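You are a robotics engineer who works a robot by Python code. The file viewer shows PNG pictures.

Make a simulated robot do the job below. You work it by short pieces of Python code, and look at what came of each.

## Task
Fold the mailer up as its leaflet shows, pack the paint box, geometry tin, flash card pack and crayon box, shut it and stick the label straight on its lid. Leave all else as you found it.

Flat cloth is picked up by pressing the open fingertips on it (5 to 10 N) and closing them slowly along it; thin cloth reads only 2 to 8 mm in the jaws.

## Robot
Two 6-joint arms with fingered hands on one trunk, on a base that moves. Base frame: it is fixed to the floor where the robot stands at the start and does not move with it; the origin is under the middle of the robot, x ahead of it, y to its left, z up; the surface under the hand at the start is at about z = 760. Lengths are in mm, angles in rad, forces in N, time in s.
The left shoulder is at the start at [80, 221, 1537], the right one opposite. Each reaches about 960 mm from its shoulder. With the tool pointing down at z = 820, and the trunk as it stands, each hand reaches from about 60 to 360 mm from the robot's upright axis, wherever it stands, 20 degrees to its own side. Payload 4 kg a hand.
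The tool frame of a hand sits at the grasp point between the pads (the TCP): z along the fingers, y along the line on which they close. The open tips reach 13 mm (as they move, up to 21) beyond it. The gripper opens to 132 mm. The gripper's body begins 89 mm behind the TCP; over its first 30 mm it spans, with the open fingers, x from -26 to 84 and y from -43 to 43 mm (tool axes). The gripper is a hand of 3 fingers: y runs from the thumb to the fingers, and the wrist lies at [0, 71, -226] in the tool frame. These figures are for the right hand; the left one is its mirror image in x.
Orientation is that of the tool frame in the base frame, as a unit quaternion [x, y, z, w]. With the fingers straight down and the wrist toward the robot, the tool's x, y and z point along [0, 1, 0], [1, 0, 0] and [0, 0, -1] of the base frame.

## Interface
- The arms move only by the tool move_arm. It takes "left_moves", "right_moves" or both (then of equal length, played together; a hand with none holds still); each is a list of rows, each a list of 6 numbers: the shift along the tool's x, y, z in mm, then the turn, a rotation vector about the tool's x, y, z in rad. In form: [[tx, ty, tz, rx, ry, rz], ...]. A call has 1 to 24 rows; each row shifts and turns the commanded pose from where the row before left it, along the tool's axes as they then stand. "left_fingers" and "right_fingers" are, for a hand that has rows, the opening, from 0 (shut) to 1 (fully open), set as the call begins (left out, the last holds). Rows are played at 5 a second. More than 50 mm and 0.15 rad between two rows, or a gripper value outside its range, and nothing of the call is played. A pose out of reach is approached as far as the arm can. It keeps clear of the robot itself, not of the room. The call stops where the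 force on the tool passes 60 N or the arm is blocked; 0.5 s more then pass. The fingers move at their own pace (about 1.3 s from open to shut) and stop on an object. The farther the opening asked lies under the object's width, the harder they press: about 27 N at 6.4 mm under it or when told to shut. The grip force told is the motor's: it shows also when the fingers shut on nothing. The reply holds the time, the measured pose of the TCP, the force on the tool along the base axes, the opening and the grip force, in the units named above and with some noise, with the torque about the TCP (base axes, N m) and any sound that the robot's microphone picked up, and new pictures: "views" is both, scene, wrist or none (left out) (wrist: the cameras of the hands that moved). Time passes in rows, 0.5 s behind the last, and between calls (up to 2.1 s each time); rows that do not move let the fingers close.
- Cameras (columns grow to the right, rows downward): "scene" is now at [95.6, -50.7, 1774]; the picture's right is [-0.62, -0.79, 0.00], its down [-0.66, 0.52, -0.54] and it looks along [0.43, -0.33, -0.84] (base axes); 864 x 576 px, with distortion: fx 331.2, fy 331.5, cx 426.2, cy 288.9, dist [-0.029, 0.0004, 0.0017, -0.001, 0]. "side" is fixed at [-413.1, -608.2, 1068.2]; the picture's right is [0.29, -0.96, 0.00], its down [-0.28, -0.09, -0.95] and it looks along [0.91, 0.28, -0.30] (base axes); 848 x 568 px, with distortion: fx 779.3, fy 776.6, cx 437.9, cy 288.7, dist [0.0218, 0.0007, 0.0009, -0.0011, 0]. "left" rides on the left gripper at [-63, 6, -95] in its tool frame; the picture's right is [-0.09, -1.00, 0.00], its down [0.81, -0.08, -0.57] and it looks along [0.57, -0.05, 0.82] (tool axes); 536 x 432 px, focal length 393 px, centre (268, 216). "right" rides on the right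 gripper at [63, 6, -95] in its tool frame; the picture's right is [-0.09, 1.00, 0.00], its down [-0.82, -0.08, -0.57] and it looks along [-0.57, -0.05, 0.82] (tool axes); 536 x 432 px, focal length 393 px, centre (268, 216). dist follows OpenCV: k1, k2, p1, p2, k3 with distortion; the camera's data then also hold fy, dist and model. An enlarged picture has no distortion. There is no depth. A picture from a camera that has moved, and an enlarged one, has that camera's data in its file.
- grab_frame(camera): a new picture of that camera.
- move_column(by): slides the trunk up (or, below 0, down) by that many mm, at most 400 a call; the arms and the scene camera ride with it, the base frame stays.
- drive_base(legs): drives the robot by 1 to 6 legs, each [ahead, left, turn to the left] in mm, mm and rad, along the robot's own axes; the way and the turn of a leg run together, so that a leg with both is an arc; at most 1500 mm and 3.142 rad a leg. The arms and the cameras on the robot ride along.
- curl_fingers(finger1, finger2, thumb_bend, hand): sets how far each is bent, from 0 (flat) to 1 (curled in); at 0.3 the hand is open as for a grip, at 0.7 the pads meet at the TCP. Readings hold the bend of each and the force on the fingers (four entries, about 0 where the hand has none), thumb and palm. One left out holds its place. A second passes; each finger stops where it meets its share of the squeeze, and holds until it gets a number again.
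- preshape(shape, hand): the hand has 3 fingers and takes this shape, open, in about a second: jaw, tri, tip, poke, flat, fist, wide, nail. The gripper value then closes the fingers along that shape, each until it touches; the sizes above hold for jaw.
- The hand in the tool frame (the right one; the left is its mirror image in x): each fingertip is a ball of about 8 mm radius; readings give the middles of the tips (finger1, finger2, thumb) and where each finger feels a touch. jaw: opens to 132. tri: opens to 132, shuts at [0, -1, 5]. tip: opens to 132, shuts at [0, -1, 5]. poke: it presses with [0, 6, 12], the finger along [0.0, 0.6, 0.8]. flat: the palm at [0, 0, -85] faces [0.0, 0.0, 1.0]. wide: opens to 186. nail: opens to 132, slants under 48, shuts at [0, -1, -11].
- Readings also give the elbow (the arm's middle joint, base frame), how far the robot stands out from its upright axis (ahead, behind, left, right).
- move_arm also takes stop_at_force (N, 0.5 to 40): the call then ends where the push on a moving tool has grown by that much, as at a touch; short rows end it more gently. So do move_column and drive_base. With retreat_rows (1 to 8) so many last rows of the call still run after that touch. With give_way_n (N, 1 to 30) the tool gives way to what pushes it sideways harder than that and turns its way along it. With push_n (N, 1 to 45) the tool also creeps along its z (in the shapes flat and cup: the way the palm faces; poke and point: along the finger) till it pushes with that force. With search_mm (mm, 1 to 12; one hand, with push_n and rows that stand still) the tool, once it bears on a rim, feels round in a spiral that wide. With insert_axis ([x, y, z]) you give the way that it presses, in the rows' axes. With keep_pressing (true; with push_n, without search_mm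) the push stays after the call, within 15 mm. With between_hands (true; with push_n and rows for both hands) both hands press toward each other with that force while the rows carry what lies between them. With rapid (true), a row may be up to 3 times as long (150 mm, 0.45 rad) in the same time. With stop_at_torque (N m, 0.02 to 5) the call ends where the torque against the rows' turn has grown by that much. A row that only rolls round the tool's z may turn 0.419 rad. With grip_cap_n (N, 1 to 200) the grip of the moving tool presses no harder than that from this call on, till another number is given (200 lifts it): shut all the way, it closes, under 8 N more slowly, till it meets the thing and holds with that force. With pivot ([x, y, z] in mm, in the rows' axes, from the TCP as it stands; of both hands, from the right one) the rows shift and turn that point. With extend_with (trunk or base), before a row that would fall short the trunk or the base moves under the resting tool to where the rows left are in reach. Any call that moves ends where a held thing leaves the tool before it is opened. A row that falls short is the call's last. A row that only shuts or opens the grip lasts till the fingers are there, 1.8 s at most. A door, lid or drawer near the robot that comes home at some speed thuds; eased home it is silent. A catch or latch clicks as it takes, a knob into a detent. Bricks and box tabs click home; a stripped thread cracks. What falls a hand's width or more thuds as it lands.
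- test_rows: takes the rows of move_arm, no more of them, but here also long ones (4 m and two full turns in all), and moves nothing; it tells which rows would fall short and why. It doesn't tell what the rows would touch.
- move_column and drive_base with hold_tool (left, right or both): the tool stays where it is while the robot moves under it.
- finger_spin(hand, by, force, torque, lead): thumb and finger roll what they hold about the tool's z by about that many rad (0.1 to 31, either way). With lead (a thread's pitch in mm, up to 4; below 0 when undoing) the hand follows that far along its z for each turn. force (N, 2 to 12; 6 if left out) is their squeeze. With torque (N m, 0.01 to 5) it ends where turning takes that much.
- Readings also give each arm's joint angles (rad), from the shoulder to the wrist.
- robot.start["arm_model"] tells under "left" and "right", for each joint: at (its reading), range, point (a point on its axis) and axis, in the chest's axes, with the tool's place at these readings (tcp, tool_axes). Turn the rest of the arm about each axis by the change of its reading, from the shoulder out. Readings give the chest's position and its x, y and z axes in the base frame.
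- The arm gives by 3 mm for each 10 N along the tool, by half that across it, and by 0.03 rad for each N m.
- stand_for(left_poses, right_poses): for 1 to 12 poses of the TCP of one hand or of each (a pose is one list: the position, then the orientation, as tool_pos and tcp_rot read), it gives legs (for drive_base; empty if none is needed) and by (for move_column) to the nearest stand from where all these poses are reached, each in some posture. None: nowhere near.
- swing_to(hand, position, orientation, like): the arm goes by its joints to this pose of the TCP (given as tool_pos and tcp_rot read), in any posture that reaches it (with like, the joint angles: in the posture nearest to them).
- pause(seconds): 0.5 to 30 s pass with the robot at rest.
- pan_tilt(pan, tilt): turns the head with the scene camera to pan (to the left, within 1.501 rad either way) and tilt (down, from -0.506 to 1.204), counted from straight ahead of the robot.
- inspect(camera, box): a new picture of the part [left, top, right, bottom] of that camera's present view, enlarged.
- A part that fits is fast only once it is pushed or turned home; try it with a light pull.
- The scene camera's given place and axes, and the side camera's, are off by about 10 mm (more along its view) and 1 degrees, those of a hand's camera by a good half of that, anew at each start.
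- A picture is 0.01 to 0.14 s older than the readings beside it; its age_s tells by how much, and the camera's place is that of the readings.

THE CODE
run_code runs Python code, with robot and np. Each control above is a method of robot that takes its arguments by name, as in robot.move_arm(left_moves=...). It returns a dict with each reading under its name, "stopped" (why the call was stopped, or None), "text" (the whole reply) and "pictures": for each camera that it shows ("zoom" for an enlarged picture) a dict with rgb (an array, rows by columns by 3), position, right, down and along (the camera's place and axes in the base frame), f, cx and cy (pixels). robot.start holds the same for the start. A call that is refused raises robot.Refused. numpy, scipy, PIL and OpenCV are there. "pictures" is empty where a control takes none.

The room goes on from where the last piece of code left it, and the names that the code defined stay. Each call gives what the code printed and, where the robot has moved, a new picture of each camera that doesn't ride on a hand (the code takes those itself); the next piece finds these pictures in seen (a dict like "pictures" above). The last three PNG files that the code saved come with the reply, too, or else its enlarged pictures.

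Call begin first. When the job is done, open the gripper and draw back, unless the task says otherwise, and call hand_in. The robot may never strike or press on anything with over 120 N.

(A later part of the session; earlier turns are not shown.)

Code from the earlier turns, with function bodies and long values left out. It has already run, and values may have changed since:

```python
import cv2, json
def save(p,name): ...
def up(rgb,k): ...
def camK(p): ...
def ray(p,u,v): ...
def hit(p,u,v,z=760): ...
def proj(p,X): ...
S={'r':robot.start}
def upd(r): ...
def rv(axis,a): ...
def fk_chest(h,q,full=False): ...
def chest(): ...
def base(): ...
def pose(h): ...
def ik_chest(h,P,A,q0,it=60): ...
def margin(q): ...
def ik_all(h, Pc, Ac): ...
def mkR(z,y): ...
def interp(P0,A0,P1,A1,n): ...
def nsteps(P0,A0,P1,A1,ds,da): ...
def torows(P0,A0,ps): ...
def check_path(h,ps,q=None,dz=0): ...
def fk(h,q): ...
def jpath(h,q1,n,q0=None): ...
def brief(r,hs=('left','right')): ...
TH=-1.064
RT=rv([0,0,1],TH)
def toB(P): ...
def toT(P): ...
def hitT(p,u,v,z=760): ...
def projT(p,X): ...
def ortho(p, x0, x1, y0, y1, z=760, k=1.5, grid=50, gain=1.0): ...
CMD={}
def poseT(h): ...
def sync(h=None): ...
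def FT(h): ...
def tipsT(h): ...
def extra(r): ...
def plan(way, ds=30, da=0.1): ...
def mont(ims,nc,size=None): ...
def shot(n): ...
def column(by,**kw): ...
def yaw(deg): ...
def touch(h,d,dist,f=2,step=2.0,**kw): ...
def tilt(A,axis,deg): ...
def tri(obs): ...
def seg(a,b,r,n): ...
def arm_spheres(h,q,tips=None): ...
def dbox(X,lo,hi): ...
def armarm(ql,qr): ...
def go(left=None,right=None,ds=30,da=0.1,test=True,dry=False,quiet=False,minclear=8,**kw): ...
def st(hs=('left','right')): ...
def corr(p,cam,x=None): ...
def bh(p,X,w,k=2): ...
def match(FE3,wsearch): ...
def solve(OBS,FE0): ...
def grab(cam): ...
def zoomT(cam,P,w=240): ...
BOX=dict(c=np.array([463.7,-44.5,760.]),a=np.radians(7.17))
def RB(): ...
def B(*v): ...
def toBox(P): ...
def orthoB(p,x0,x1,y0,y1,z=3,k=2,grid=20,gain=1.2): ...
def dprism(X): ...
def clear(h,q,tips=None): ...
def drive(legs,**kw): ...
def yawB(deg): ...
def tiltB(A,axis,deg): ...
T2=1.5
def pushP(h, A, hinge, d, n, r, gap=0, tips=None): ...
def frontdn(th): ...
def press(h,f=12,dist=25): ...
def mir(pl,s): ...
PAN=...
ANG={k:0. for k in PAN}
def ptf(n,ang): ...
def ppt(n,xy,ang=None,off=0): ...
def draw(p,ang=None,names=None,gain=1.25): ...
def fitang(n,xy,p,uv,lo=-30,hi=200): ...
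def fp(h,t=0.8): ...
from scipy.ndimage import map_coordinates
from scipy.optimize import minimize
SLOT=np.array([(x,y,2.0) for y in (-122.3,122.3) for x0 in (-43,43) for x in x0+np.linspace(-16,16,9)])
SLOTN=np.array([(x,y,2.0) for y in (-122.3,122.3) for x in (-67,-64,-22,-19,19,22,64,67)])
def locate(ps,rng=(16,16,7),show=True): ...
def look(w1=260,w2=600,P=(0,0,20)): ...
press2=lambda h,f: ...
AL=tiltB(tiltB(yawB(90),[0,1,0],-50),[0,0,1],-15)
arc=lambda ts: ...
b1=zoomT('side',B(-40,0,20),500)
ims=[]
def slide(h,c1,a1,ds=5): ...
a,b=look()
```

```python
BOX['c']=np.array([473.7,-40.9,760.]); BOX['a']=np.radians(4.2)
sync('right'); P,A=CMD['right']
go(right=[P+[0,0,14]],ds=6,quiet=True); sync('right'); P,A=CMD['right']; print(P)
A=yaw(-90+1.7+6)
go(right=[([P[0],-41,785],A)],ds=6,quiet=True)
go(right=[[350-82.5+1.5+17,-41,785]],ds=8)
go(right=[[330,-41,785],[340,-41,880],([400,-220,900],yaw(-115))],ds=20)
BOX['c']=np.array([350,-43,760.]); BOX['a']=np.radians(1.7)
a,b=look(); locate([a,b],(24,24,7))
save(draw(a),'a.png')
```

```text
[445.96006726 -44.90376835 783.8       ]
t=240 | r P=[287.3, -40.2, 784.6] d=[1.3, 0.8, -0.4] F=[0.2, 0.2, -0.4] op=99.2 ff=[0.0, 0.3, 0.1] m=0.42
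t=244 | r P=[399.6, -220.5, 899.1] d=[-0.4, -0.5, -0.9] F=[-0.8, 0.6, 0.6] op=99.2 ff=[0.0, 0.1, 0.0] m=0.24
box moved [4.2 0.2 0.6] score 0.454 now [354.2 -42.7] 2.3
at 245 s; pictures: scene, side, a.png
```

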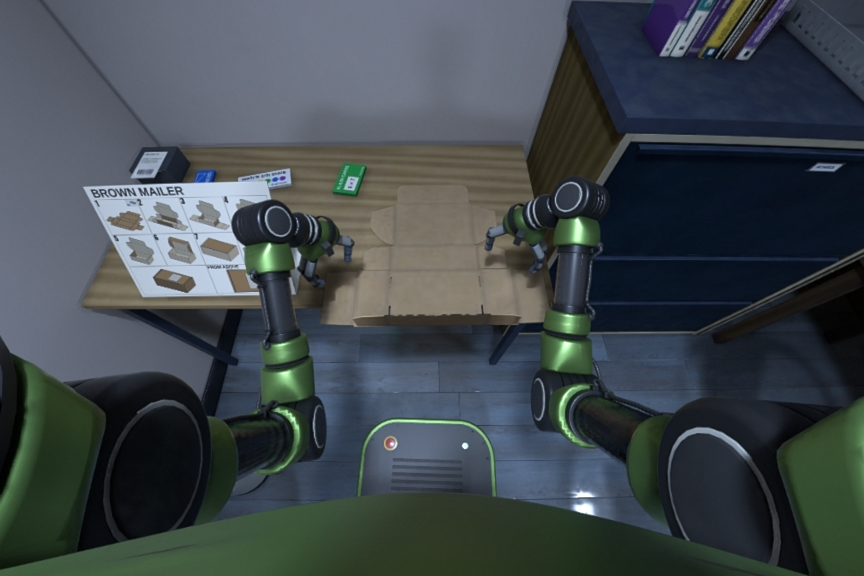

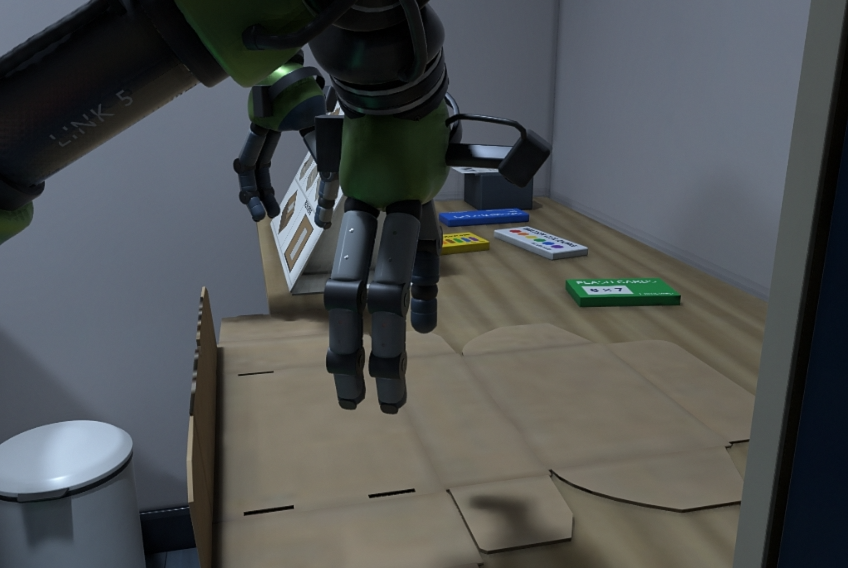

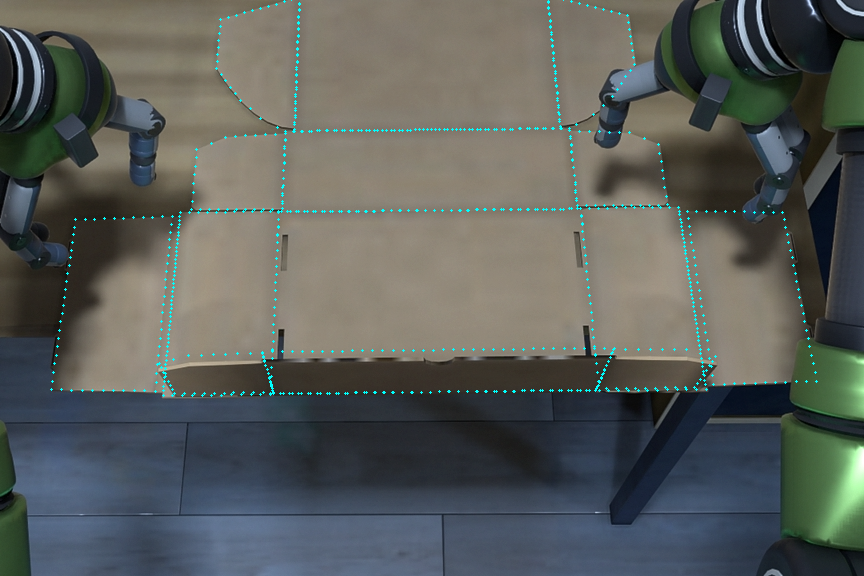

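```python
def stand_eval(h,poses,bx,by,cz,hd=0,seed=None):
    C=RT@rv([0,0,1],hd); c=toB([bx,by,cz]); q=np.array(seed or [0,0.1,0,1.5,0.6,-1.4,1.8]); m=9; el=999; qs=[]
    for P,A in poses:
        q,e=ik_chest(h,C.T@(RT@P-c),C.T@RT@A,q)
        if e>2e-3: return -9,0,qs
        pts=fk_chest(h,q,True)[2]; m=min(m,margin(q),abs(q[5])-0.15); qs.append(q.round(2))
        d=np.maximum(np.abs(pts[2:4,:2]-[-90,0])-[130,110],0); el=min(el,np.linalg.norm(d,axis=1).min())
    return m,el,qs
def search(L,R,xs,ys,zs,hds=(0,),n=6,seeds=(None,None)):
    out=[]
    for bx in xs:
      for by in ys:
        for cz in zs:
          for hd in hds:
            ml,el,ql=stand_eval('left',L,bx,by,cz,hd,seeds[0]) if L else (9,999,[]); 
            if ml<0: continue
            mr,er,qr=stand_eval('right',R,bx,by,cz,hd,seeds[1]) if R else (9,999,[])
            out.append((round(min(ml,mr,(min(el,er)-60)/100),2),bx,by,cz,hd,round(ml,2),round(mr,2),round(el),round(er)))
    out.sort(reverse=True)
    for o in out[:n]: print([float(x) for x in o])
    return out
print(S['r']['chest position'])
L=[(B(-58,175,0),yawB(110)),(B(30,245,14),yawB(140))]
Rr=[(B(82+320*np.cos(t),-60,20+300*np.sin(t)),yawB(-135)) for t in np.radians([0,25,50,70])]
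o=search(L,Rr,(-60,-20,20,60),(-100,-40,20),(1200,1270,1340),(0,0.2,0.4))
```

```text
[-96.8, 101.7, 1338.9]
[0.12, -20.0, -100.0, 1340.0, 0.2, 0.42, 0.12, 109.0, 252.0]
[0.1, -60.0, -100.0, 1340.0, 0.4, 0.44, 0.1, 118.0, 271.0]
[0.09, 20.0, -40.0, 1340.0, 0.0, 0.36, 0.09, 81.0, 236.0]
[0.07, 20.0, -100.0, 1340.0, 0.2, 0.41, 0.07, 102.0, 230.0]
[0.07, -20.0, -40.0, 1340.0, 0.2, 0.5, 0.07, 114.0, 255.0]
[0.05, -20.0, -100.0, 1340.0, 0.4, 0.43, 0.05, 120.0, 249.0]
at 245 s; pictures: none, as the robot has not moved
```

```python
print(stand_eval('right',Rr,20,-40,1340)[2])
Rr=[(B(82+320*np.cos(np.radians(t)),-60,20+300*np.sin(np.radians(t))),tiltB(yawB(-135),[0,1,0],-tl)) for t,tl in ((0,0),(25,8),(50,20),(70,25))]
o=search(L,Rr,(-20,20,60),(-100,-40),(1200,1270,1340),(0,0.2),n=5)
print(stand_eval('right',Rr,*o[0][1:5])[2])
```

```text
[array([-0.19,  0.81,  0.  ,  0.57,  0.53, -0.85,  2.27]), array([-0.2 ,  0.65,  0.  ,  1.22,  0.4 , -1.3 ,  2.53]), array([-0.23,  0.55,  0.  ,  1.73,  0.37, -1.67,  2.7 ]), array([-0.27,  0.46,  0.  ,  2.11,  0.37, -1.92,  2.83])]
[0.25, -20.0, -100.0, 1340.0, 0.2, 0.42, 0.25, 109.0, 173.0]
[0.23, -20.0, -40.0, 1270.0, 0.0, 0.23, 0.29, 98.0, 229.0]
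[0.21, 20.0, -40.0, 1340.0, 0.0, 0.36, 0.21, 81.0, 159.0]
[0.21, -20.0, -100.0, 1270.0, 0.2, 0.25, 0.21, 109.0, 224.0]
[0.18, -20.0, -40.0, 1340.0, 0.2, 0.5, 0.18, 114.0, 174.0]
[array([-0.06,  0.87,  0.  ,  0.45,  0.52, -0.77,  2.3 ]), array([-0.08,  0.58,  0.  ,  1.32,  0.34, -1.17,  2.55]), array([-0.15,  0.37,  0.  ,  1.93,  0.23, -1.35,  2.64]), array([-0.25,  0.22,  0.  ,  2.32,  0.13, -1.51,  2.71])]
at 245 s; pictures: none, as the robot has not moved
```

```python
def curl(h,f,t,f2=None):
    upd(robot.curl_fingers(finger1=f,finger2=f if f2 is None else f2,thumb_bend=t,hand=h)); upd(robot.pause(seconds=0.6)); print(h,'tips',S['r'][h+'_fingertips'])
def stand(bx,by,cz=None,hd=0,**kw):
    b=base(); cur=toT([b[0],b[1],0]); h0=b[2]-TH; d=rv([0,0,1],-h0)@(np.array([bx,by,0])-cur); legs=[]
    if np.linalg.norm(d)>4: legs.append([float(d[0]),float(d[1]),0])
    if abs(hd-h0)>0.01: legs.append([0,0,float(hd-h0)])
    if legs: drive(legs,**kw)
    if cz is not None and abs(cz-S['r']['chest position'][2])>5: column(float(cz-S['r']['chest position'][2]),**kw)
go(left=[(B(0,200,110),yawB(115))],right=[(B(150,-120,90),yawB(-125))])
stand(0,-50,1310,hold_tool='both'); st()
for t in (0.7,0.8,0.9):
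    curl('right',0,t)
curl('left',0.1,0.6)
save(zoomT('side',poseT('right')[0]+[0,0,40],400),'a.png')
```

```text
t=246 | l P=[349.5, 156.9, 867.7] d=[3.2, -0.3, -2.3] F=[0.8, 0.0, 1.0] op=65.2 ff=[0.0, 0.0, 0.0] m=0.29 | r P=[507.5, -158.1, 851.5] d=[-1.5, -1.5, 1.5] F=[-0.3, 0.1, 0.7] op=99.2 ff=[0.1, 0.0, 0.1] m=0.59
base [ -6.2 -49.9] -0.002
t=251 | l P=[346.8, 156.9, 871.0] d=[0.0, 0.0, 0.0] F=[-1.0, 0.1, 0.0] op=65.2 ff=[0.1, 0.0, 0.0] m=0.13 | r P=[507.8, -157.5, 851.2] d=[0.0, 0.0, 0.0] F=[0.6, 0.0, -0.5] op=99.2 ff=[0.0, 0.0, 0.0] m=0.43
right tips [[12.0, 104.4, -13.1], [-11.6, 100.0, -9.8], [0.4, -10.3, 3.4]]
right tips [[12.0, 104.4, -13.1], [-12.4, 101.8, -11.2], [0.6, 4.6, -2.7]]
right tips [[12.0, 104.4, -13.1], [-12.4, 101.8, -11.2], [-0.2, 16.5, -14.3]]
left tips [[-12.1, 93.7, -4.7], [12.2, 93.6, -5.4], [-0.3, -26.3, 3.6]]
at 258 s; pictures: scene, side, a.png
```

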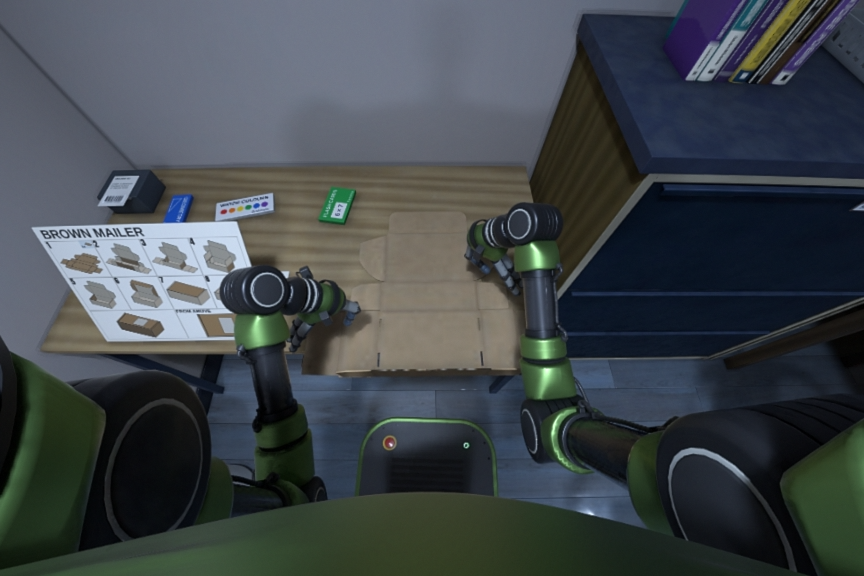

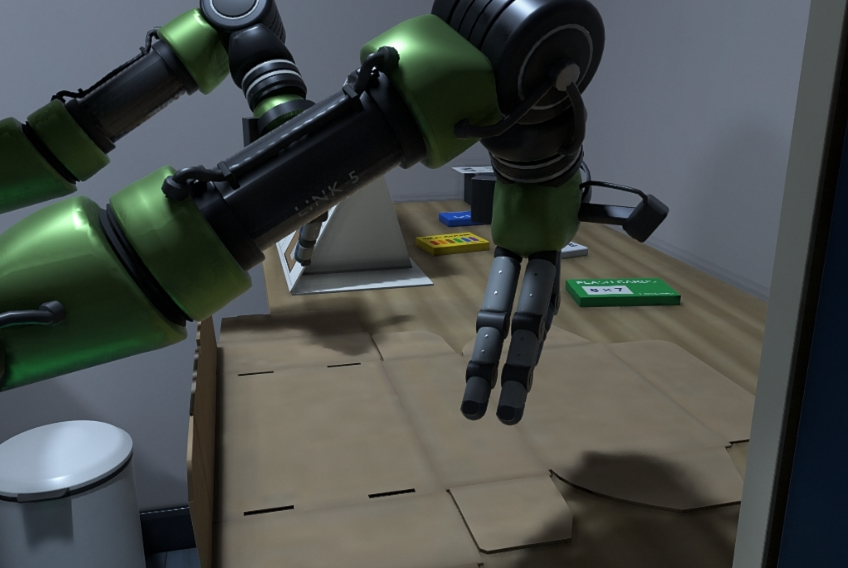

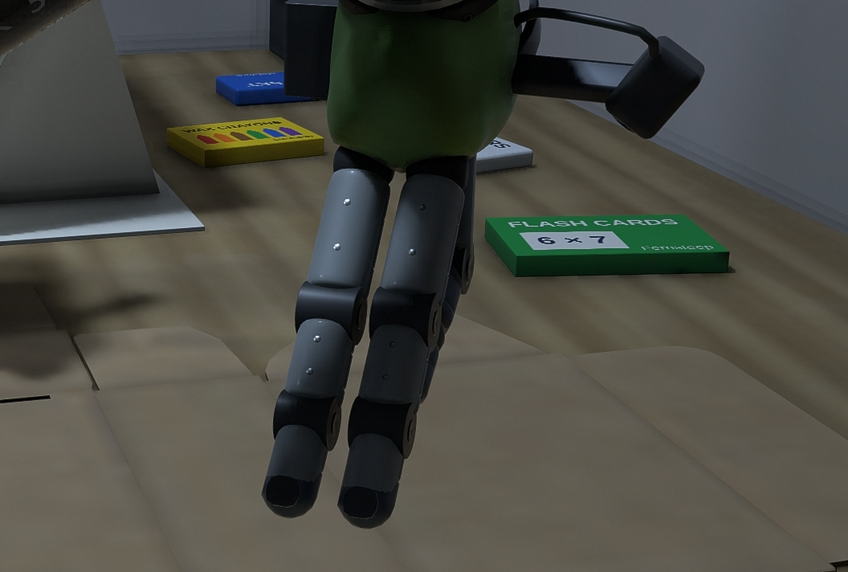

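```python
from matplotlib.path import Path as MPath
```

```text
Traceback (most recent call last):
  File "code34", line 2, in <module>
    from matplotlib.path import Path as MPath
ModuleNotFoundError: No module named 'matplotlib'
at 258 s; pictures: none, as the robot has not moved
```

```python
def dpanel(n,X,ang=None):
    R,t=ptf(n,ANG if ang is None else ang); Y=(toBox(X)-t)@R; V=np.array(PAN[n][3],np.float32)
    d2=np.array([max(0,-cv2.pointPolygonTest(V,(float(y[0]),float(y[1])),True)) for y in Y])
    return np.hypot(d2,Y[:,2]-T2)-T2
def boxclear(h,poses,angs=None,tips=None,lim=12,skip=()):
    ck=check_path(h,[(RT@P,RT@A) for P,A in poses]); out={}
    names=['up']*6+['elb']*3+['fore']*6+['wrist']*4+['body','palm','palm','cam','plate']+['f1']*5+['f2']*5+['th']*5
    for i,(q,e) in enumerate(ck):
        sp=arm_spheres(h,q,tips); P,A=poses[i]; sp[:,:3]+=P-toT(fk(h,q)[0])
        a=dict(ANG); a.update(angs[i] if angs else {})
        for n in PAN:
            if n in skip: continue
            d=dpanel(n,sp[:,:3],a)-sp[:,3]
            for j in np.where(d<lim)[0]:
                k=names[j]+':'+n
                if k not in out or d[j]<out[k][0]: out[k]=(round(d[j]),i)
    print(h,'near box:',out)
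def tipP(h,A,Pb,k=2,tips=None):
    tips=np.array(S['r'][h+'_fingertips']) if tips is None else tips
    t=tips[k] if isinstance(k,int) else tips[list(k)].mean(0)
    return B(Pb)-A@t
curl('right',0,0.8)
AR=yawB(-122); ALt=yawB(112)
wr=[(tipP('right',AR,(425,-78,110)),AR)]
boxclear('right',wr+[(tipP('right',AR,(425,-78,15)),AR)])
go(right=wr,left=[(tipP('left',ALt,(-60,240,30)),ALt)])
ex=-25
def tiparc(ph):
    R=rv([0,1,0],-np.radians(ph)); return np.array([ex,240,0])+R@np.array([-60-ex,0,3+9])
go(left=[tipP('left',ALt,tiparc(p)) for p in (0,5,10,15,20)],ds=3); print(fp('left'))
save(zoomT('side',B(200,0,20),700),'a.png')
```

```text
right tips [[12.0, 104.4, -13.1], [-11.2, 101.7, -12.1], [0.4, 4.9, -4.2]]
right near box: {}
left hand would fall short: row 6, 7, 8, 9, 10 (row 6: the arm would meet the robot's body; short by 8.0 mm and 0.0 rad; the last pose is in reach with the trunk moved by 200.0 mm; with extend_with the robot looks for a place from which the rows are in reach)
left fingertips at the last pose, as now bent (base frame): [[389.0, -65.0, 797.0], [370.0, -51.0, 798.0], [308.0, -154.0, 788.0]]
right fingertips at the last pose, as now bent (base frame): [[190.0, -743.0, 879.0], [192.0, -719.0, 878.0], [289.0, -733.0, 870.0]]
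Traceback (most recent call last):
  File "code35", line 27, in <module>
    go(right=wr,left=[(tipP('left',ALt,(-60,240,30)),ALt)])
    ~~^^^^^^^^^^^^^^^^^^^^^^^^^^^^^^^^^^^^^^^^^^^^^^^^^^^^^
  File "code21", line 49, in go
    if 'every row is in reach' not in t: print(t); raise RuntimeError('falls short')
                                                   ^^^^^^^^^^^^^^^^^^^^^^^^^^^^^^^^^
RuntimeError: falls short
at 260 s; pictures: scene, side
```

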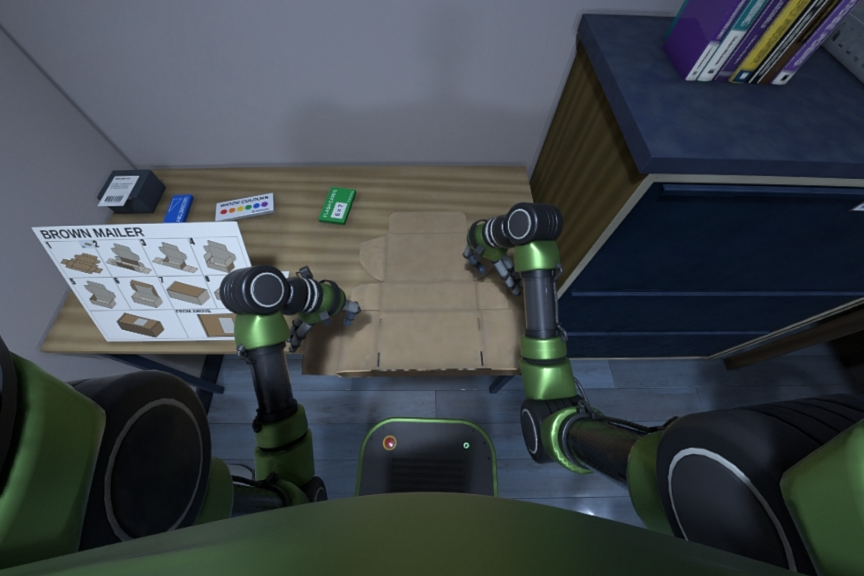

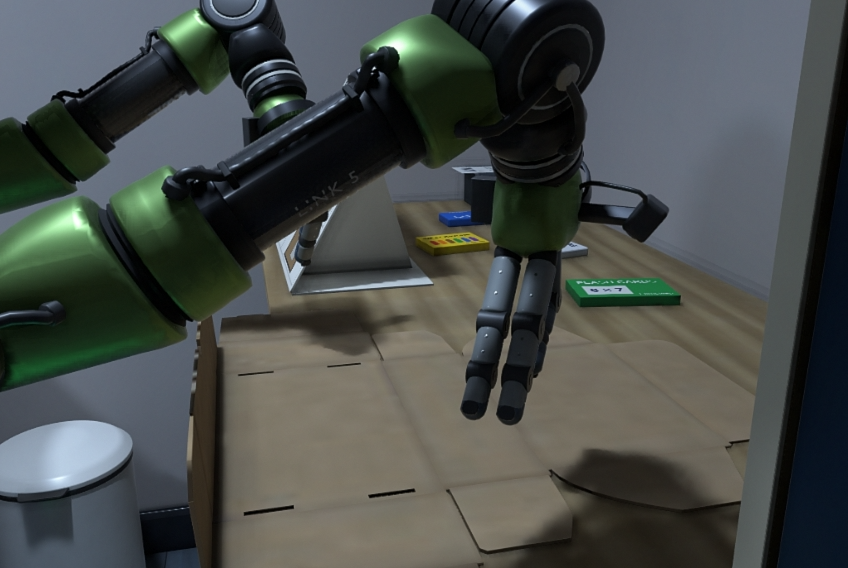

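```python
def tryp(h,P,A):
    ps=interp(*CMD[h],np.array(P,float),A,4); q,e=check_path(h,[(RT@p,RT@a) for p,a in ps])[-1]
    t=robot.test_rows(**{h+'_moves':torows(*CMD[h],ps)})['text'].split('\n')[0]
    pts=fk_chest(h,q,True)[2]
    return 'OK ' if 'every row' in t else ('BODY' if 'body' in t else 'LIM'),q.round(2).tolist(),'elbow',pts[2].round().tolist()
for y in (240,160,60):
    for yw in (90,112,135):
        A=yawB(yw); print(y,yw,tryp('left',tipP('left',A,(-60,y,0)),A))
```

```text
240 90 ('LIM', [0.52, -0.39, 0.0, 2.18, 0.7, -2.05, 1.35], 'elbow', [-14.0, 170.0, -362.0])
240 112 ('BODY', [0.57, -0.49, 0.0, 2.25, 0.71, -1.81, 1.58], 'elbow', [-42.0, 145.0, -349.0])
240 135 ('BODY', [0.56, -0.6, 0.0, 2.31, 0.67, -1.51, 1.86], 'elbow', [-77.0, 126.0, -330.0])
160 90 ('OK ', [0.18, -0.46, 0.0, 2.23, 0.71, -1.81, 1.6], 'elbow', [-52.0, 199.0, -354.0])
160 112 ('OK ', [0.17, -0.57, 0.0, 2.29, 0.67, -1.53, 1.87], 'elbow', [-90.0, 195.0, -337.0])
160 135 ('OK ', [0.04, -0.67, 0.0, 2.34, 0.51, -1.19, 2.28], 'elbow', [-126.0, 214.0, -318.0])
60 90 ('OK ', [-0.29, -0.43, 0.0, 2.21, 0.65, -1.53, 1.96], 'elbow', [-39.0, 257.0, -357.0])
60 112 ('OK ', [-0.38, -0.52, 0.0, 2.27, 0.49, -1.24, 2.34], 'elbow', [-65.0, 280.0, -345.0])
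60 135 ('OK ', [-0.58, -0.57, 0.0, 2.29, 0.12, -1.04, 2.95], 'elbow', [-66.0, 315.0, -336.0])
at 260 s; pictures: scene, side
```

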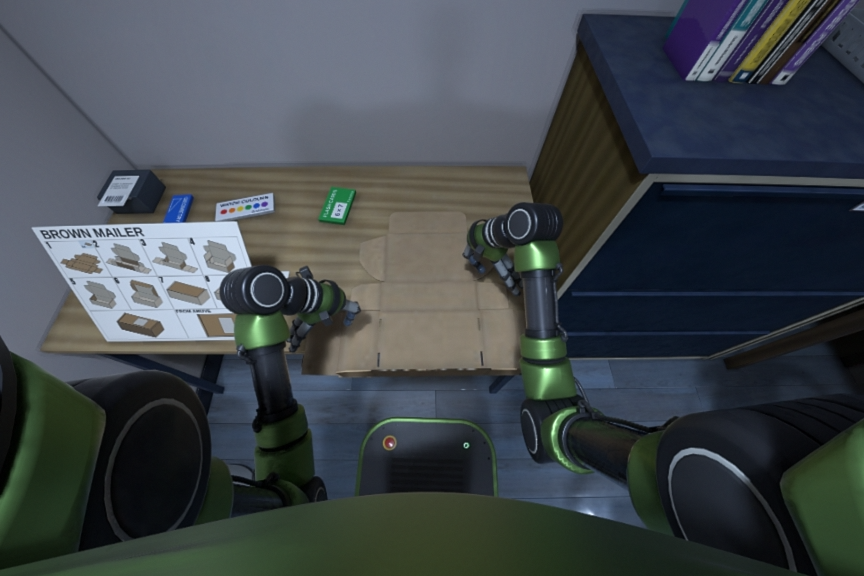

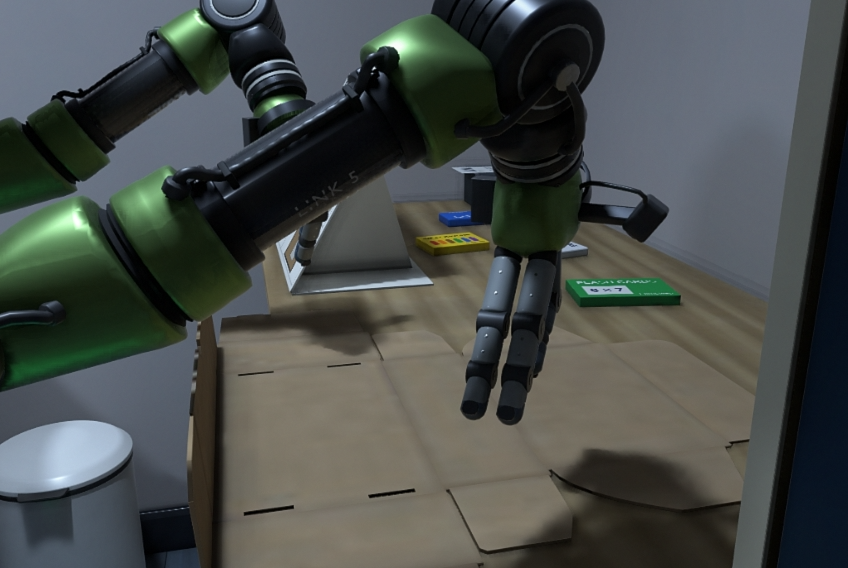

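```python
ALt=yawB(100)
def tiparc(ph,y=150):
    R=rv([0,1,0],-np.radians(ph)); return np.array([ex,y,0])+R@np.array([-60-ex,0,3+9])
boxclear('left',[(tipP('left',ALt,(-60,150,z)),ALt) for z in (100,50,12)])
go(right=wr,left=[(tipP('left',ALt,(-55,150,100)),ALt)])
go(left=[tipP('left',ALt,(-60,150,20))],ds=15,quiet=True)
go(left=[tipP('left',ALt,tiparc(p)) for p in (0,5,10,15,20)],ds=2.5); print(fp('left'))
save(zoomT('side',B(200,0,20),700),'a.png')
```

```text
left near box: {'th:eFL': (11, 2), 'th:SL': (-1, 2), 'f1:IL': (7, 2)}
t=262 | l P=[288.0, 130.6, 861.9] d=[0.6, -0.0, -1.7] F=[0.2, 0.5, -0.2] op=106.0 ff=[0.0, 0.0, 0.0] m=0.05 | r P=[783.2, -98.4, 863.6] d=[-0.9, 0.8, -2.2] F=[0.0, 0.1, -0.1] op=84.4 ff=[0.1, 0.0, 0.0] m=0.47
Traceback (most recent call last):
  File "code37", line 8, in <module>
    go(left=[tipP('left',ALt,tiparc(p)) for p in (0,5,10,15,20)],ds=2.5); print(fp('left'))
                             ~~~~~~^^^
  File "code37", line 4, in tiparc
    R=rv([0,1,0],-np.radians(ph)); return np.array([ex,y,0])+R@np.array([-60-ex,0,3+9])
                                                    ^^
NameError: name 'ex' is not defined
at 264 s; pictures: scene, side
```

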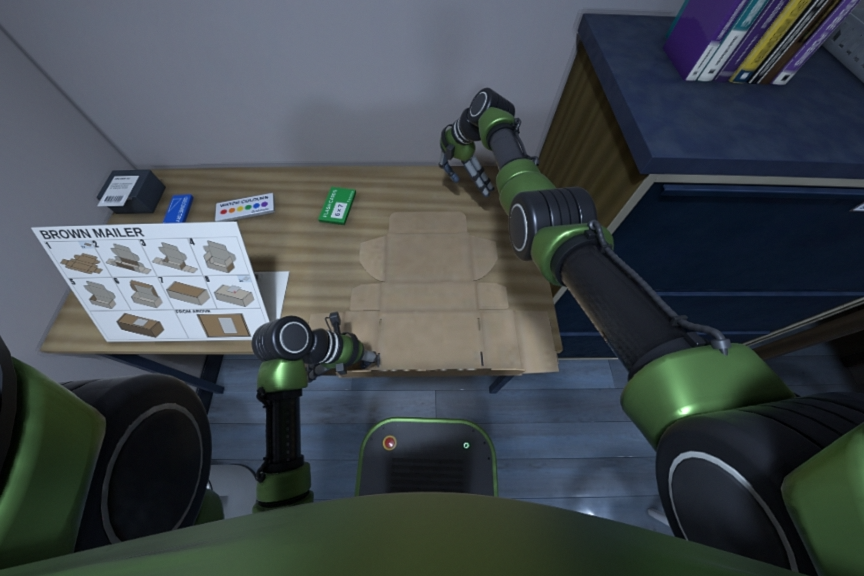

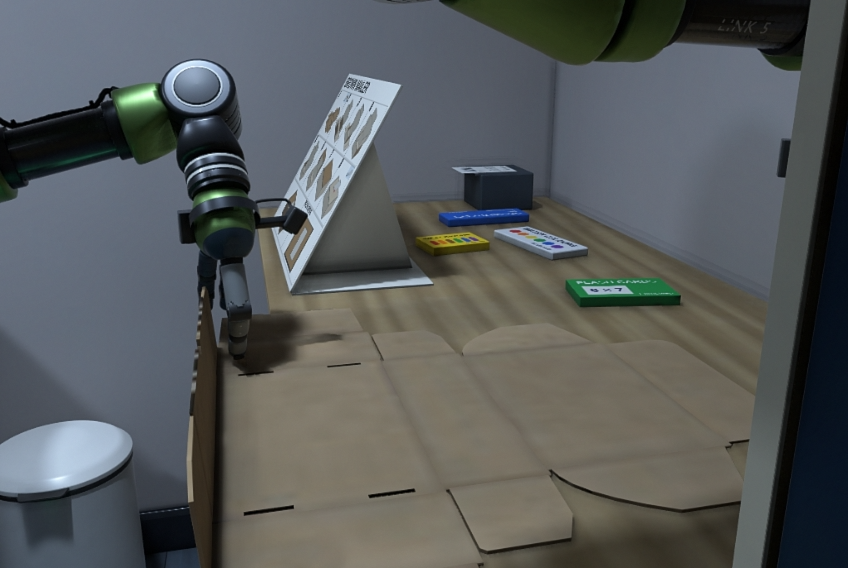

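```python
ex=-30
for ps_ in ((0,5,10),(15,20)):
    go(left=[tipP('left',ALt,tiparc(p)) for p in ps_],ds=2,quiet=True); print(fp('left'))
```

```text
F=[-0.2, -0.7, 3.2] ff=[0.0, 0.1, 3.5]
F=[0.1, -0.1, 3.5] ff=[0.0, 0.0, 2.9]
at 270 s; pictures: scene, side
```

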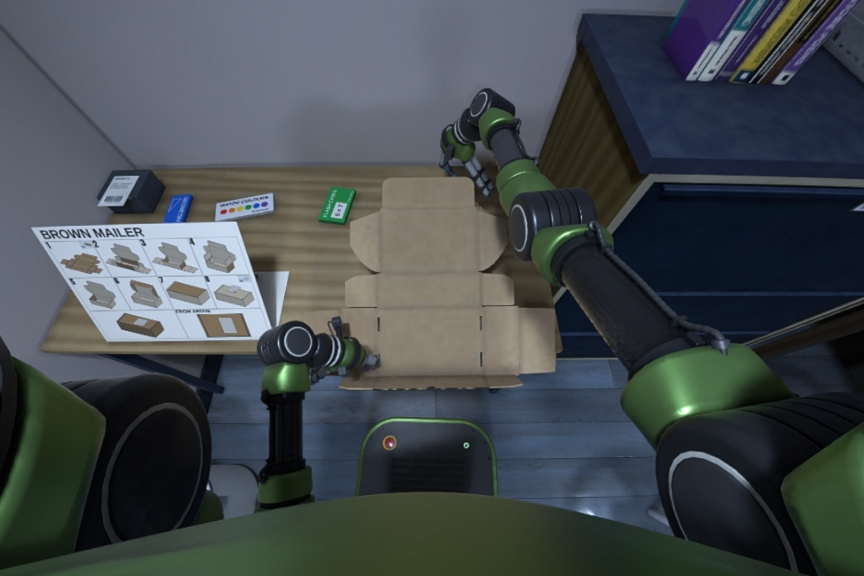

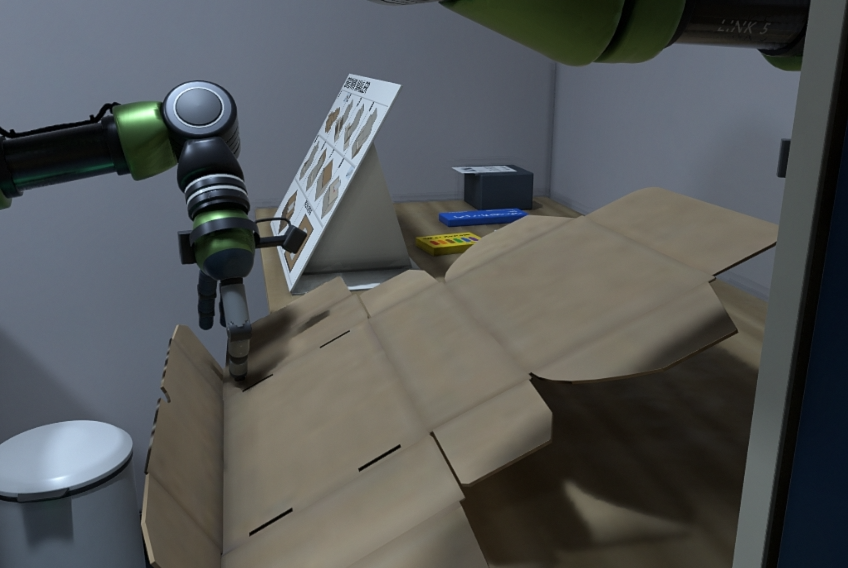

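```python
sd=corr(seen['side'],'side'); sc=corr(seen['scene'],'scene')
for n,a,b in (('tuck root L',(583,217),(381,208)),('tuck root R',(713,275),(475,205)),('lid root R',(530,375),(481,273)),('lid root L',(446,282),(378,274)),('back R',(431,433),(484,306)),('dust L',(512,218),(351,223))):
    X,e=tri([(sd,*a),(sc,*b)]); print(n,toBox(X).round(),e)
print(toBox(tipsT('right')).round())
```

```text
tuck root L [292. 117. 145.] 0.9
tuck root R [ 294. -114.  149.] 2.7
lid root R [ 143. -125.   85.] 1.5
lid root L [146. 124.  81.] 2.6
back R [  69. -131.   51.] 0.4
dust L [247. 189. 135.] 7.3
[[ 381. -168.  118.]
 [ 362. -154.  117.]
 [ 424.  -78.  109.]]
at 270 s; pictures: none, as the robot has not moved
```

```python
curl('right',0,0.9)
AR=yawB(-127)
def tipped(s,ph,off=0,y=-80):   # point at flat x=s on the tipped blank, off along its upper normal
    R=rv([0,1,0],-np.radians(ph)); return np.array([-30,y,0])+R@np.array([s+29,0,off])
print(tipped(325.5,24.5,3),tipped(403.5,24.5,3))
go(right=[(tipP('right',AR,tipped(440,24.5,-16)),AR)],ds=15,quiet=True)
go(right=[tipP('right',AR,tipped(388,24.5,-14))],ds=6,quiet=True); print(fp('right'),fp('left'))
ims=[grab('right')]
go(right=[tipP('right',AR,tipped(388,p,-10)) for p in (21,18,16)],left=[tipP('left',ALt,tiparc(p)) for p in (17,13,10)],ds=8,quiet=True); print(fp('right'),fp('left'))
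go(left=[CMD['left'][0]+[0,0,6]],ds=2,quiet=True); print(fp('right'),fp('left'))
ims.append(grab('right')); ims.append(zoomT('scene',B(380,-80,100),150))
save(mont(ims,3,(536,400)),'a.png')
```

```text
right tips [[12.0, 104.4, -13.1], [-12.0, 102.5, -11.9], [0.2, 16.6, -13.6]]
[291.3371908  -80.         149.73863833] [362.31416993 -80.         182.08471126]
F=[0.3, 0.5, -0.1] ff=[0.0, 0.1, 0.0] F=[0.6, 0.8, 1.8] ff=[0.1, 0.1, 1.3]
F=[-0.1, -1.2, -0.3] ff=[0.0, 0.0, 0.2] F=[0.2, 0.3, 0.3] ff=[0.0, 0.0, 0.0]
F=[0.0, 0.6, 0.7] ff=[0.0, 0.0, 0.2] F=[0.4, -0.1, 0.0] ff=[0.1, 0.0, 0.0]
at 284 s; pictures: scene, side, a.png
```

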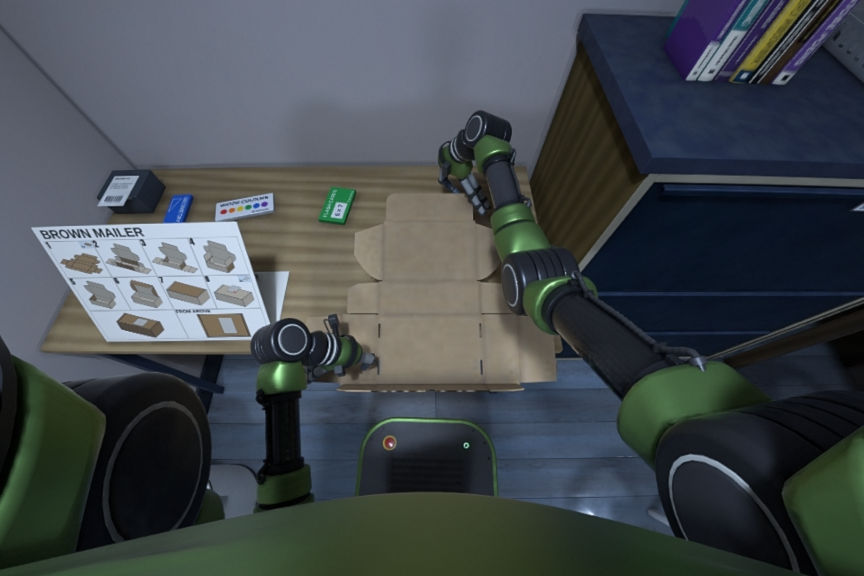

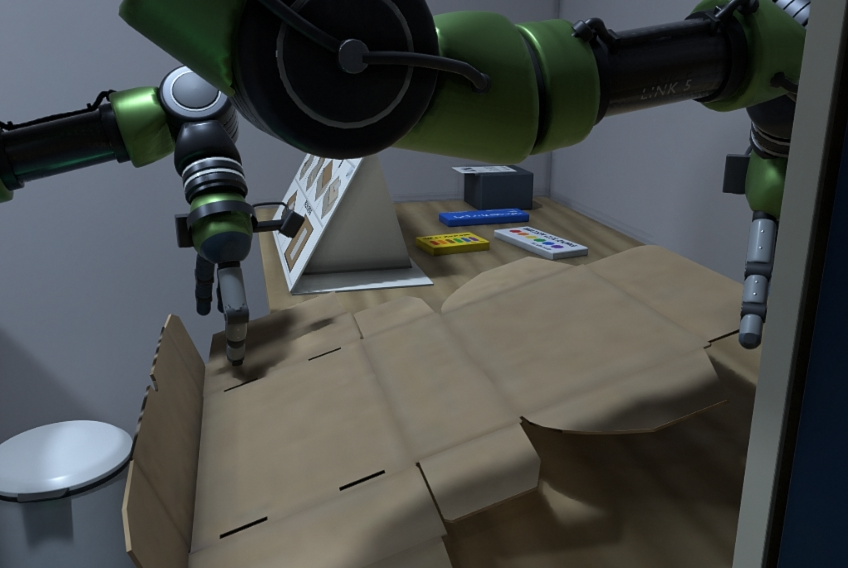

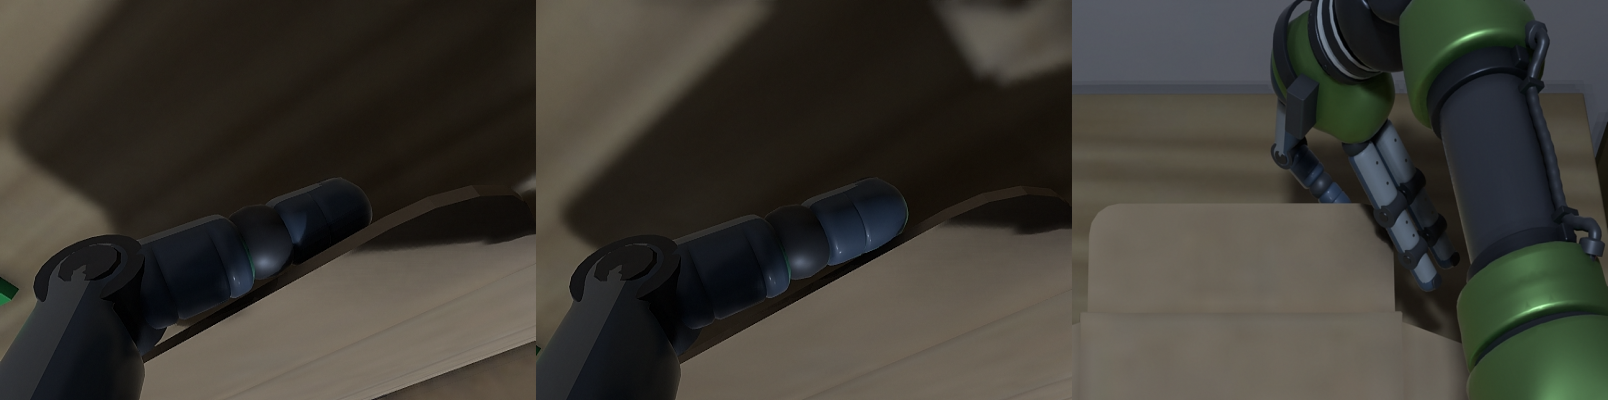

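```python
sd=corr(seen['side'],'side'); sc=corr(seen['scene'],'scene')
for n,a,b in (('tuck root L',(590,264),(385,223)),('tuck root R',(706,347),(473,221)),('lid root R',(521,418),(481,281)),('lid root L',(442,310),(381,281)),('back R',(417,463),(484,313)),('slotR',(362,480),(481,330)),('slotR2',(243,527),(483,366)),('slotL',(324,353),(379,331))):
    X,e=tri([(sd,*a),(sc,*b)]); print(n,toBox(X).round(),e)
print(toBox(tipsT('right')).round(),toBox(tipsT('left')).round())
z=ims[2]; k=864/536
X=hitT(z,(1230-1072)*k,204*576/400,760+112); print(toBox(X).round(1))
```

```text
tuck root L [295. 112.  92.] 5.2
tuck root R [ 292. -116.   91.] 1.6
lid root R [ 137. -129.   54.] 0.5
lid root L [141. 120.  53.] 2.0
back R [  59. -133.   30.] 0.2
slotR [  21. -124.   17.] 0.4
slotR2 [ -61. -125.   -6.] 0.0
slotL [ 22. 123.  17.] 0.7
[[ 328. -156.  105.]
 [ 310. -140.  104.]
 [ 372.  -78.  105.]] [[-71. 275.  23.]
 [-94. 271.  24.]
 [-60. 150.  12.]]
[370.9   4.2 112. ]
at 284 s; pictures: none, as the robot has not moved
```

```python
BOX['c']=B(-19,-1,0); EX=-11
def tipped(s,ph,off=0,y=-60):
    R=rv([0,1,0],-np.radians(ph)); return np.array([EX,y,0])+R@np.array([s-EX,0,off])
go(left=[tipP('left',ALt,tipped(-55,p,o,150)) for p,o in ((16,18),(16,11),(19,11),(21,11))],ds=2,quiet=True); print(fp('left'),fp('right'))
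AR=yawB(-157)
P=toBox(tipsT('right')[2])
go(right=[tipP('right',CMD['right'][1],P+[25,0,0]),(tipP('right',CMD['right'][1],P+[25,0,75])),(tipP('right',AR,tipped(432,21,0)),AR)],ds=12,quiet=True)
sd=zoomT('side',B(230,0,100),500); sc=zoomT('scene',B(330,-40,130),170)
def drawtip(p,ph):
    im=np.clip(p['rgb']*1.2,0,255).astype(np.uint8)
    for n in ('lid','tuck'):
        for x,y in PAN[n][3]:
            u=projT(p,B(tipped(x,ph,3,y)))[0]; cv2.circle(im,(int(u[0]),int(u[1])),3,(0,255,255),1)
    return im
save(mont([drawtip(sd,21),drawtip(sc,21)],2,(750,500)),'a.png')
```

```text
F=[-0.3, -0.1, 2.6] ff=[0.0, 0.0, 2.6] F=[0.9, -0.7, 0.3] ff=[0.1, 0.1, 0.0]
at 293 s; pictures: scene, side, a.png
```

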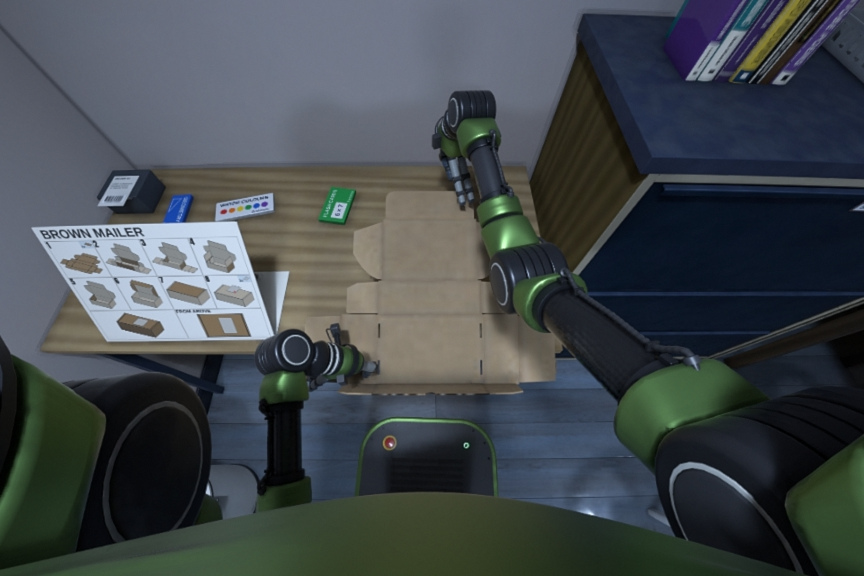

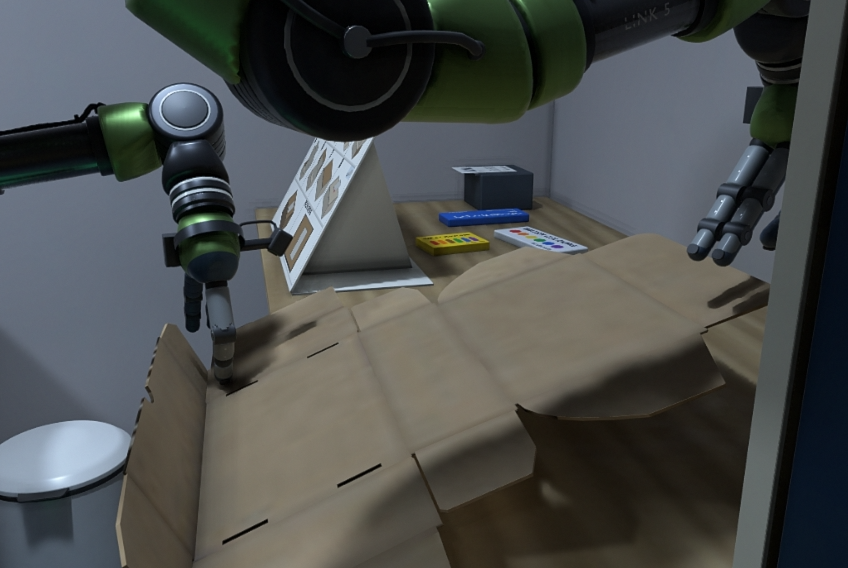

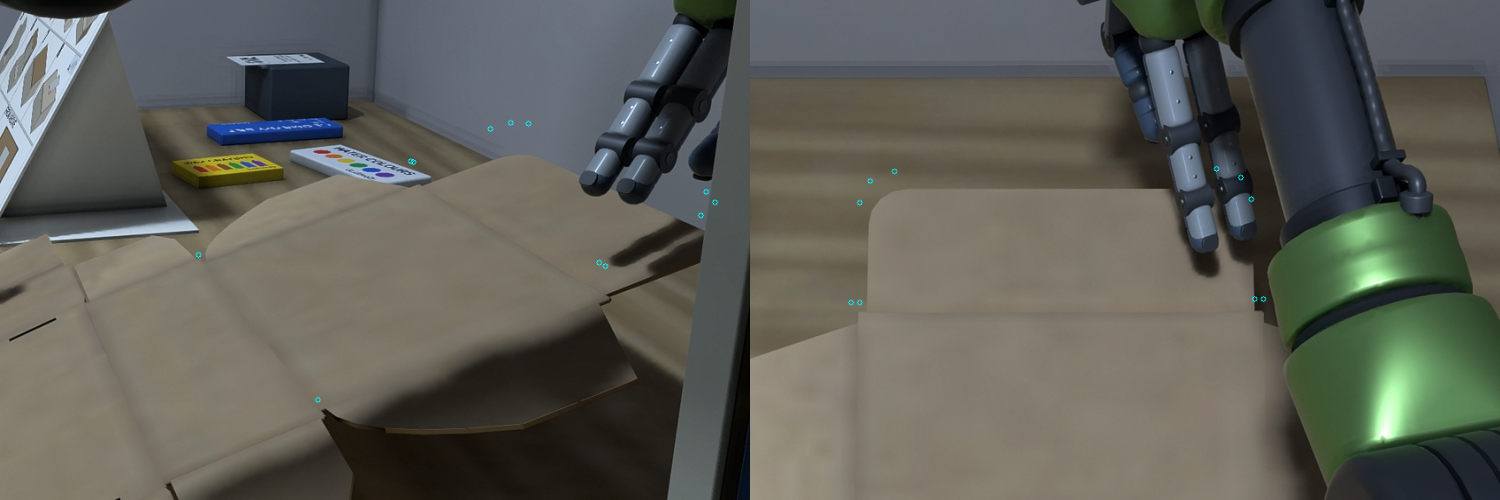

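```python
k1=848/750; k2=864/750
def T2v(a,b): X,e=tri([(sd,a[0]*k1,a[1]*568/500),(sc,(b[0]-750)*k2,b[1]*576/500)]); return toBox(X).round(1),e
print(T2v((607,297),(1254,311)),T2v((422,184),(866,312)),T2v((527,155),(905,189)))
root=T2v((607,297),(1254,311))[0]; rootL=T2v((422,184),(866,312))[0]; eL=T2v((527,155),(905,189))[0]
dvec=(eL-rootL)*[1,0,1]; dvec/=np.linalg.norm(dvec); print(np.degrees(np.arctan2(dvec[2],dvec[0])))
edge=np.array([root[0],-60,root[2]])+78*dvec; print(edge); nvec=np.array([-dvec[2],0,dvec[0]])
go(right=[tipP('right',AR,edge+dvec*25-nvec*15)],ds=10,quiet=True); print(fp('right'),toBox(tipsT('right')).round())
for s in (0,-8,-15):
    go(right=[tipP('right',AR,edge+dvec*s-nvec*15)],ds=4,quiet=True); print(s,fp('right'),fp('left',0.5))
save(mont([grab('right'),zoomT('side',B(330,-60,110),300)],2,(600,440)),'a.png')
```

```text
(array([ 307.2, -115.3,  106.5]), np.float64(0.1)) (array([307.8, 111. , 108.9]), np.float64(0.5)) (array([375.8,  89.1, 132.7]), np.float64(2.6))
19.29004621918872
[380.8209518  -60.         132.26733313]
F=[-0.3, 0.7, 0.2] ff=[0.0, 0.1, 0.1] [[ 333. -103.  126.]
 [ 325.  -81.  125.]
 [ 409.  -58.  126.]]
0 F=[-0.6, -0.4, 0.7] ff=[0.1, 0.1, 0.1] F=[0.2, 0.2, 1.2] ff=[0.1, 0.0, 1.5]
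-8 F=[0.3, -0.2, 0.4] ff=[0.0, 0.0, 0.1] F=[0.6, 0.2, 1.7] ff=[0.1, 0.0, 1.4]
-15 F=[1.0, 0.2, 0.3] ff=[0.5, 0.0, 0.7] F=[-0.4, 0.0, 1.7] ff=[0.0, 0.1, 1.7]
at 303 s; pictures: scene, side, a.png
```

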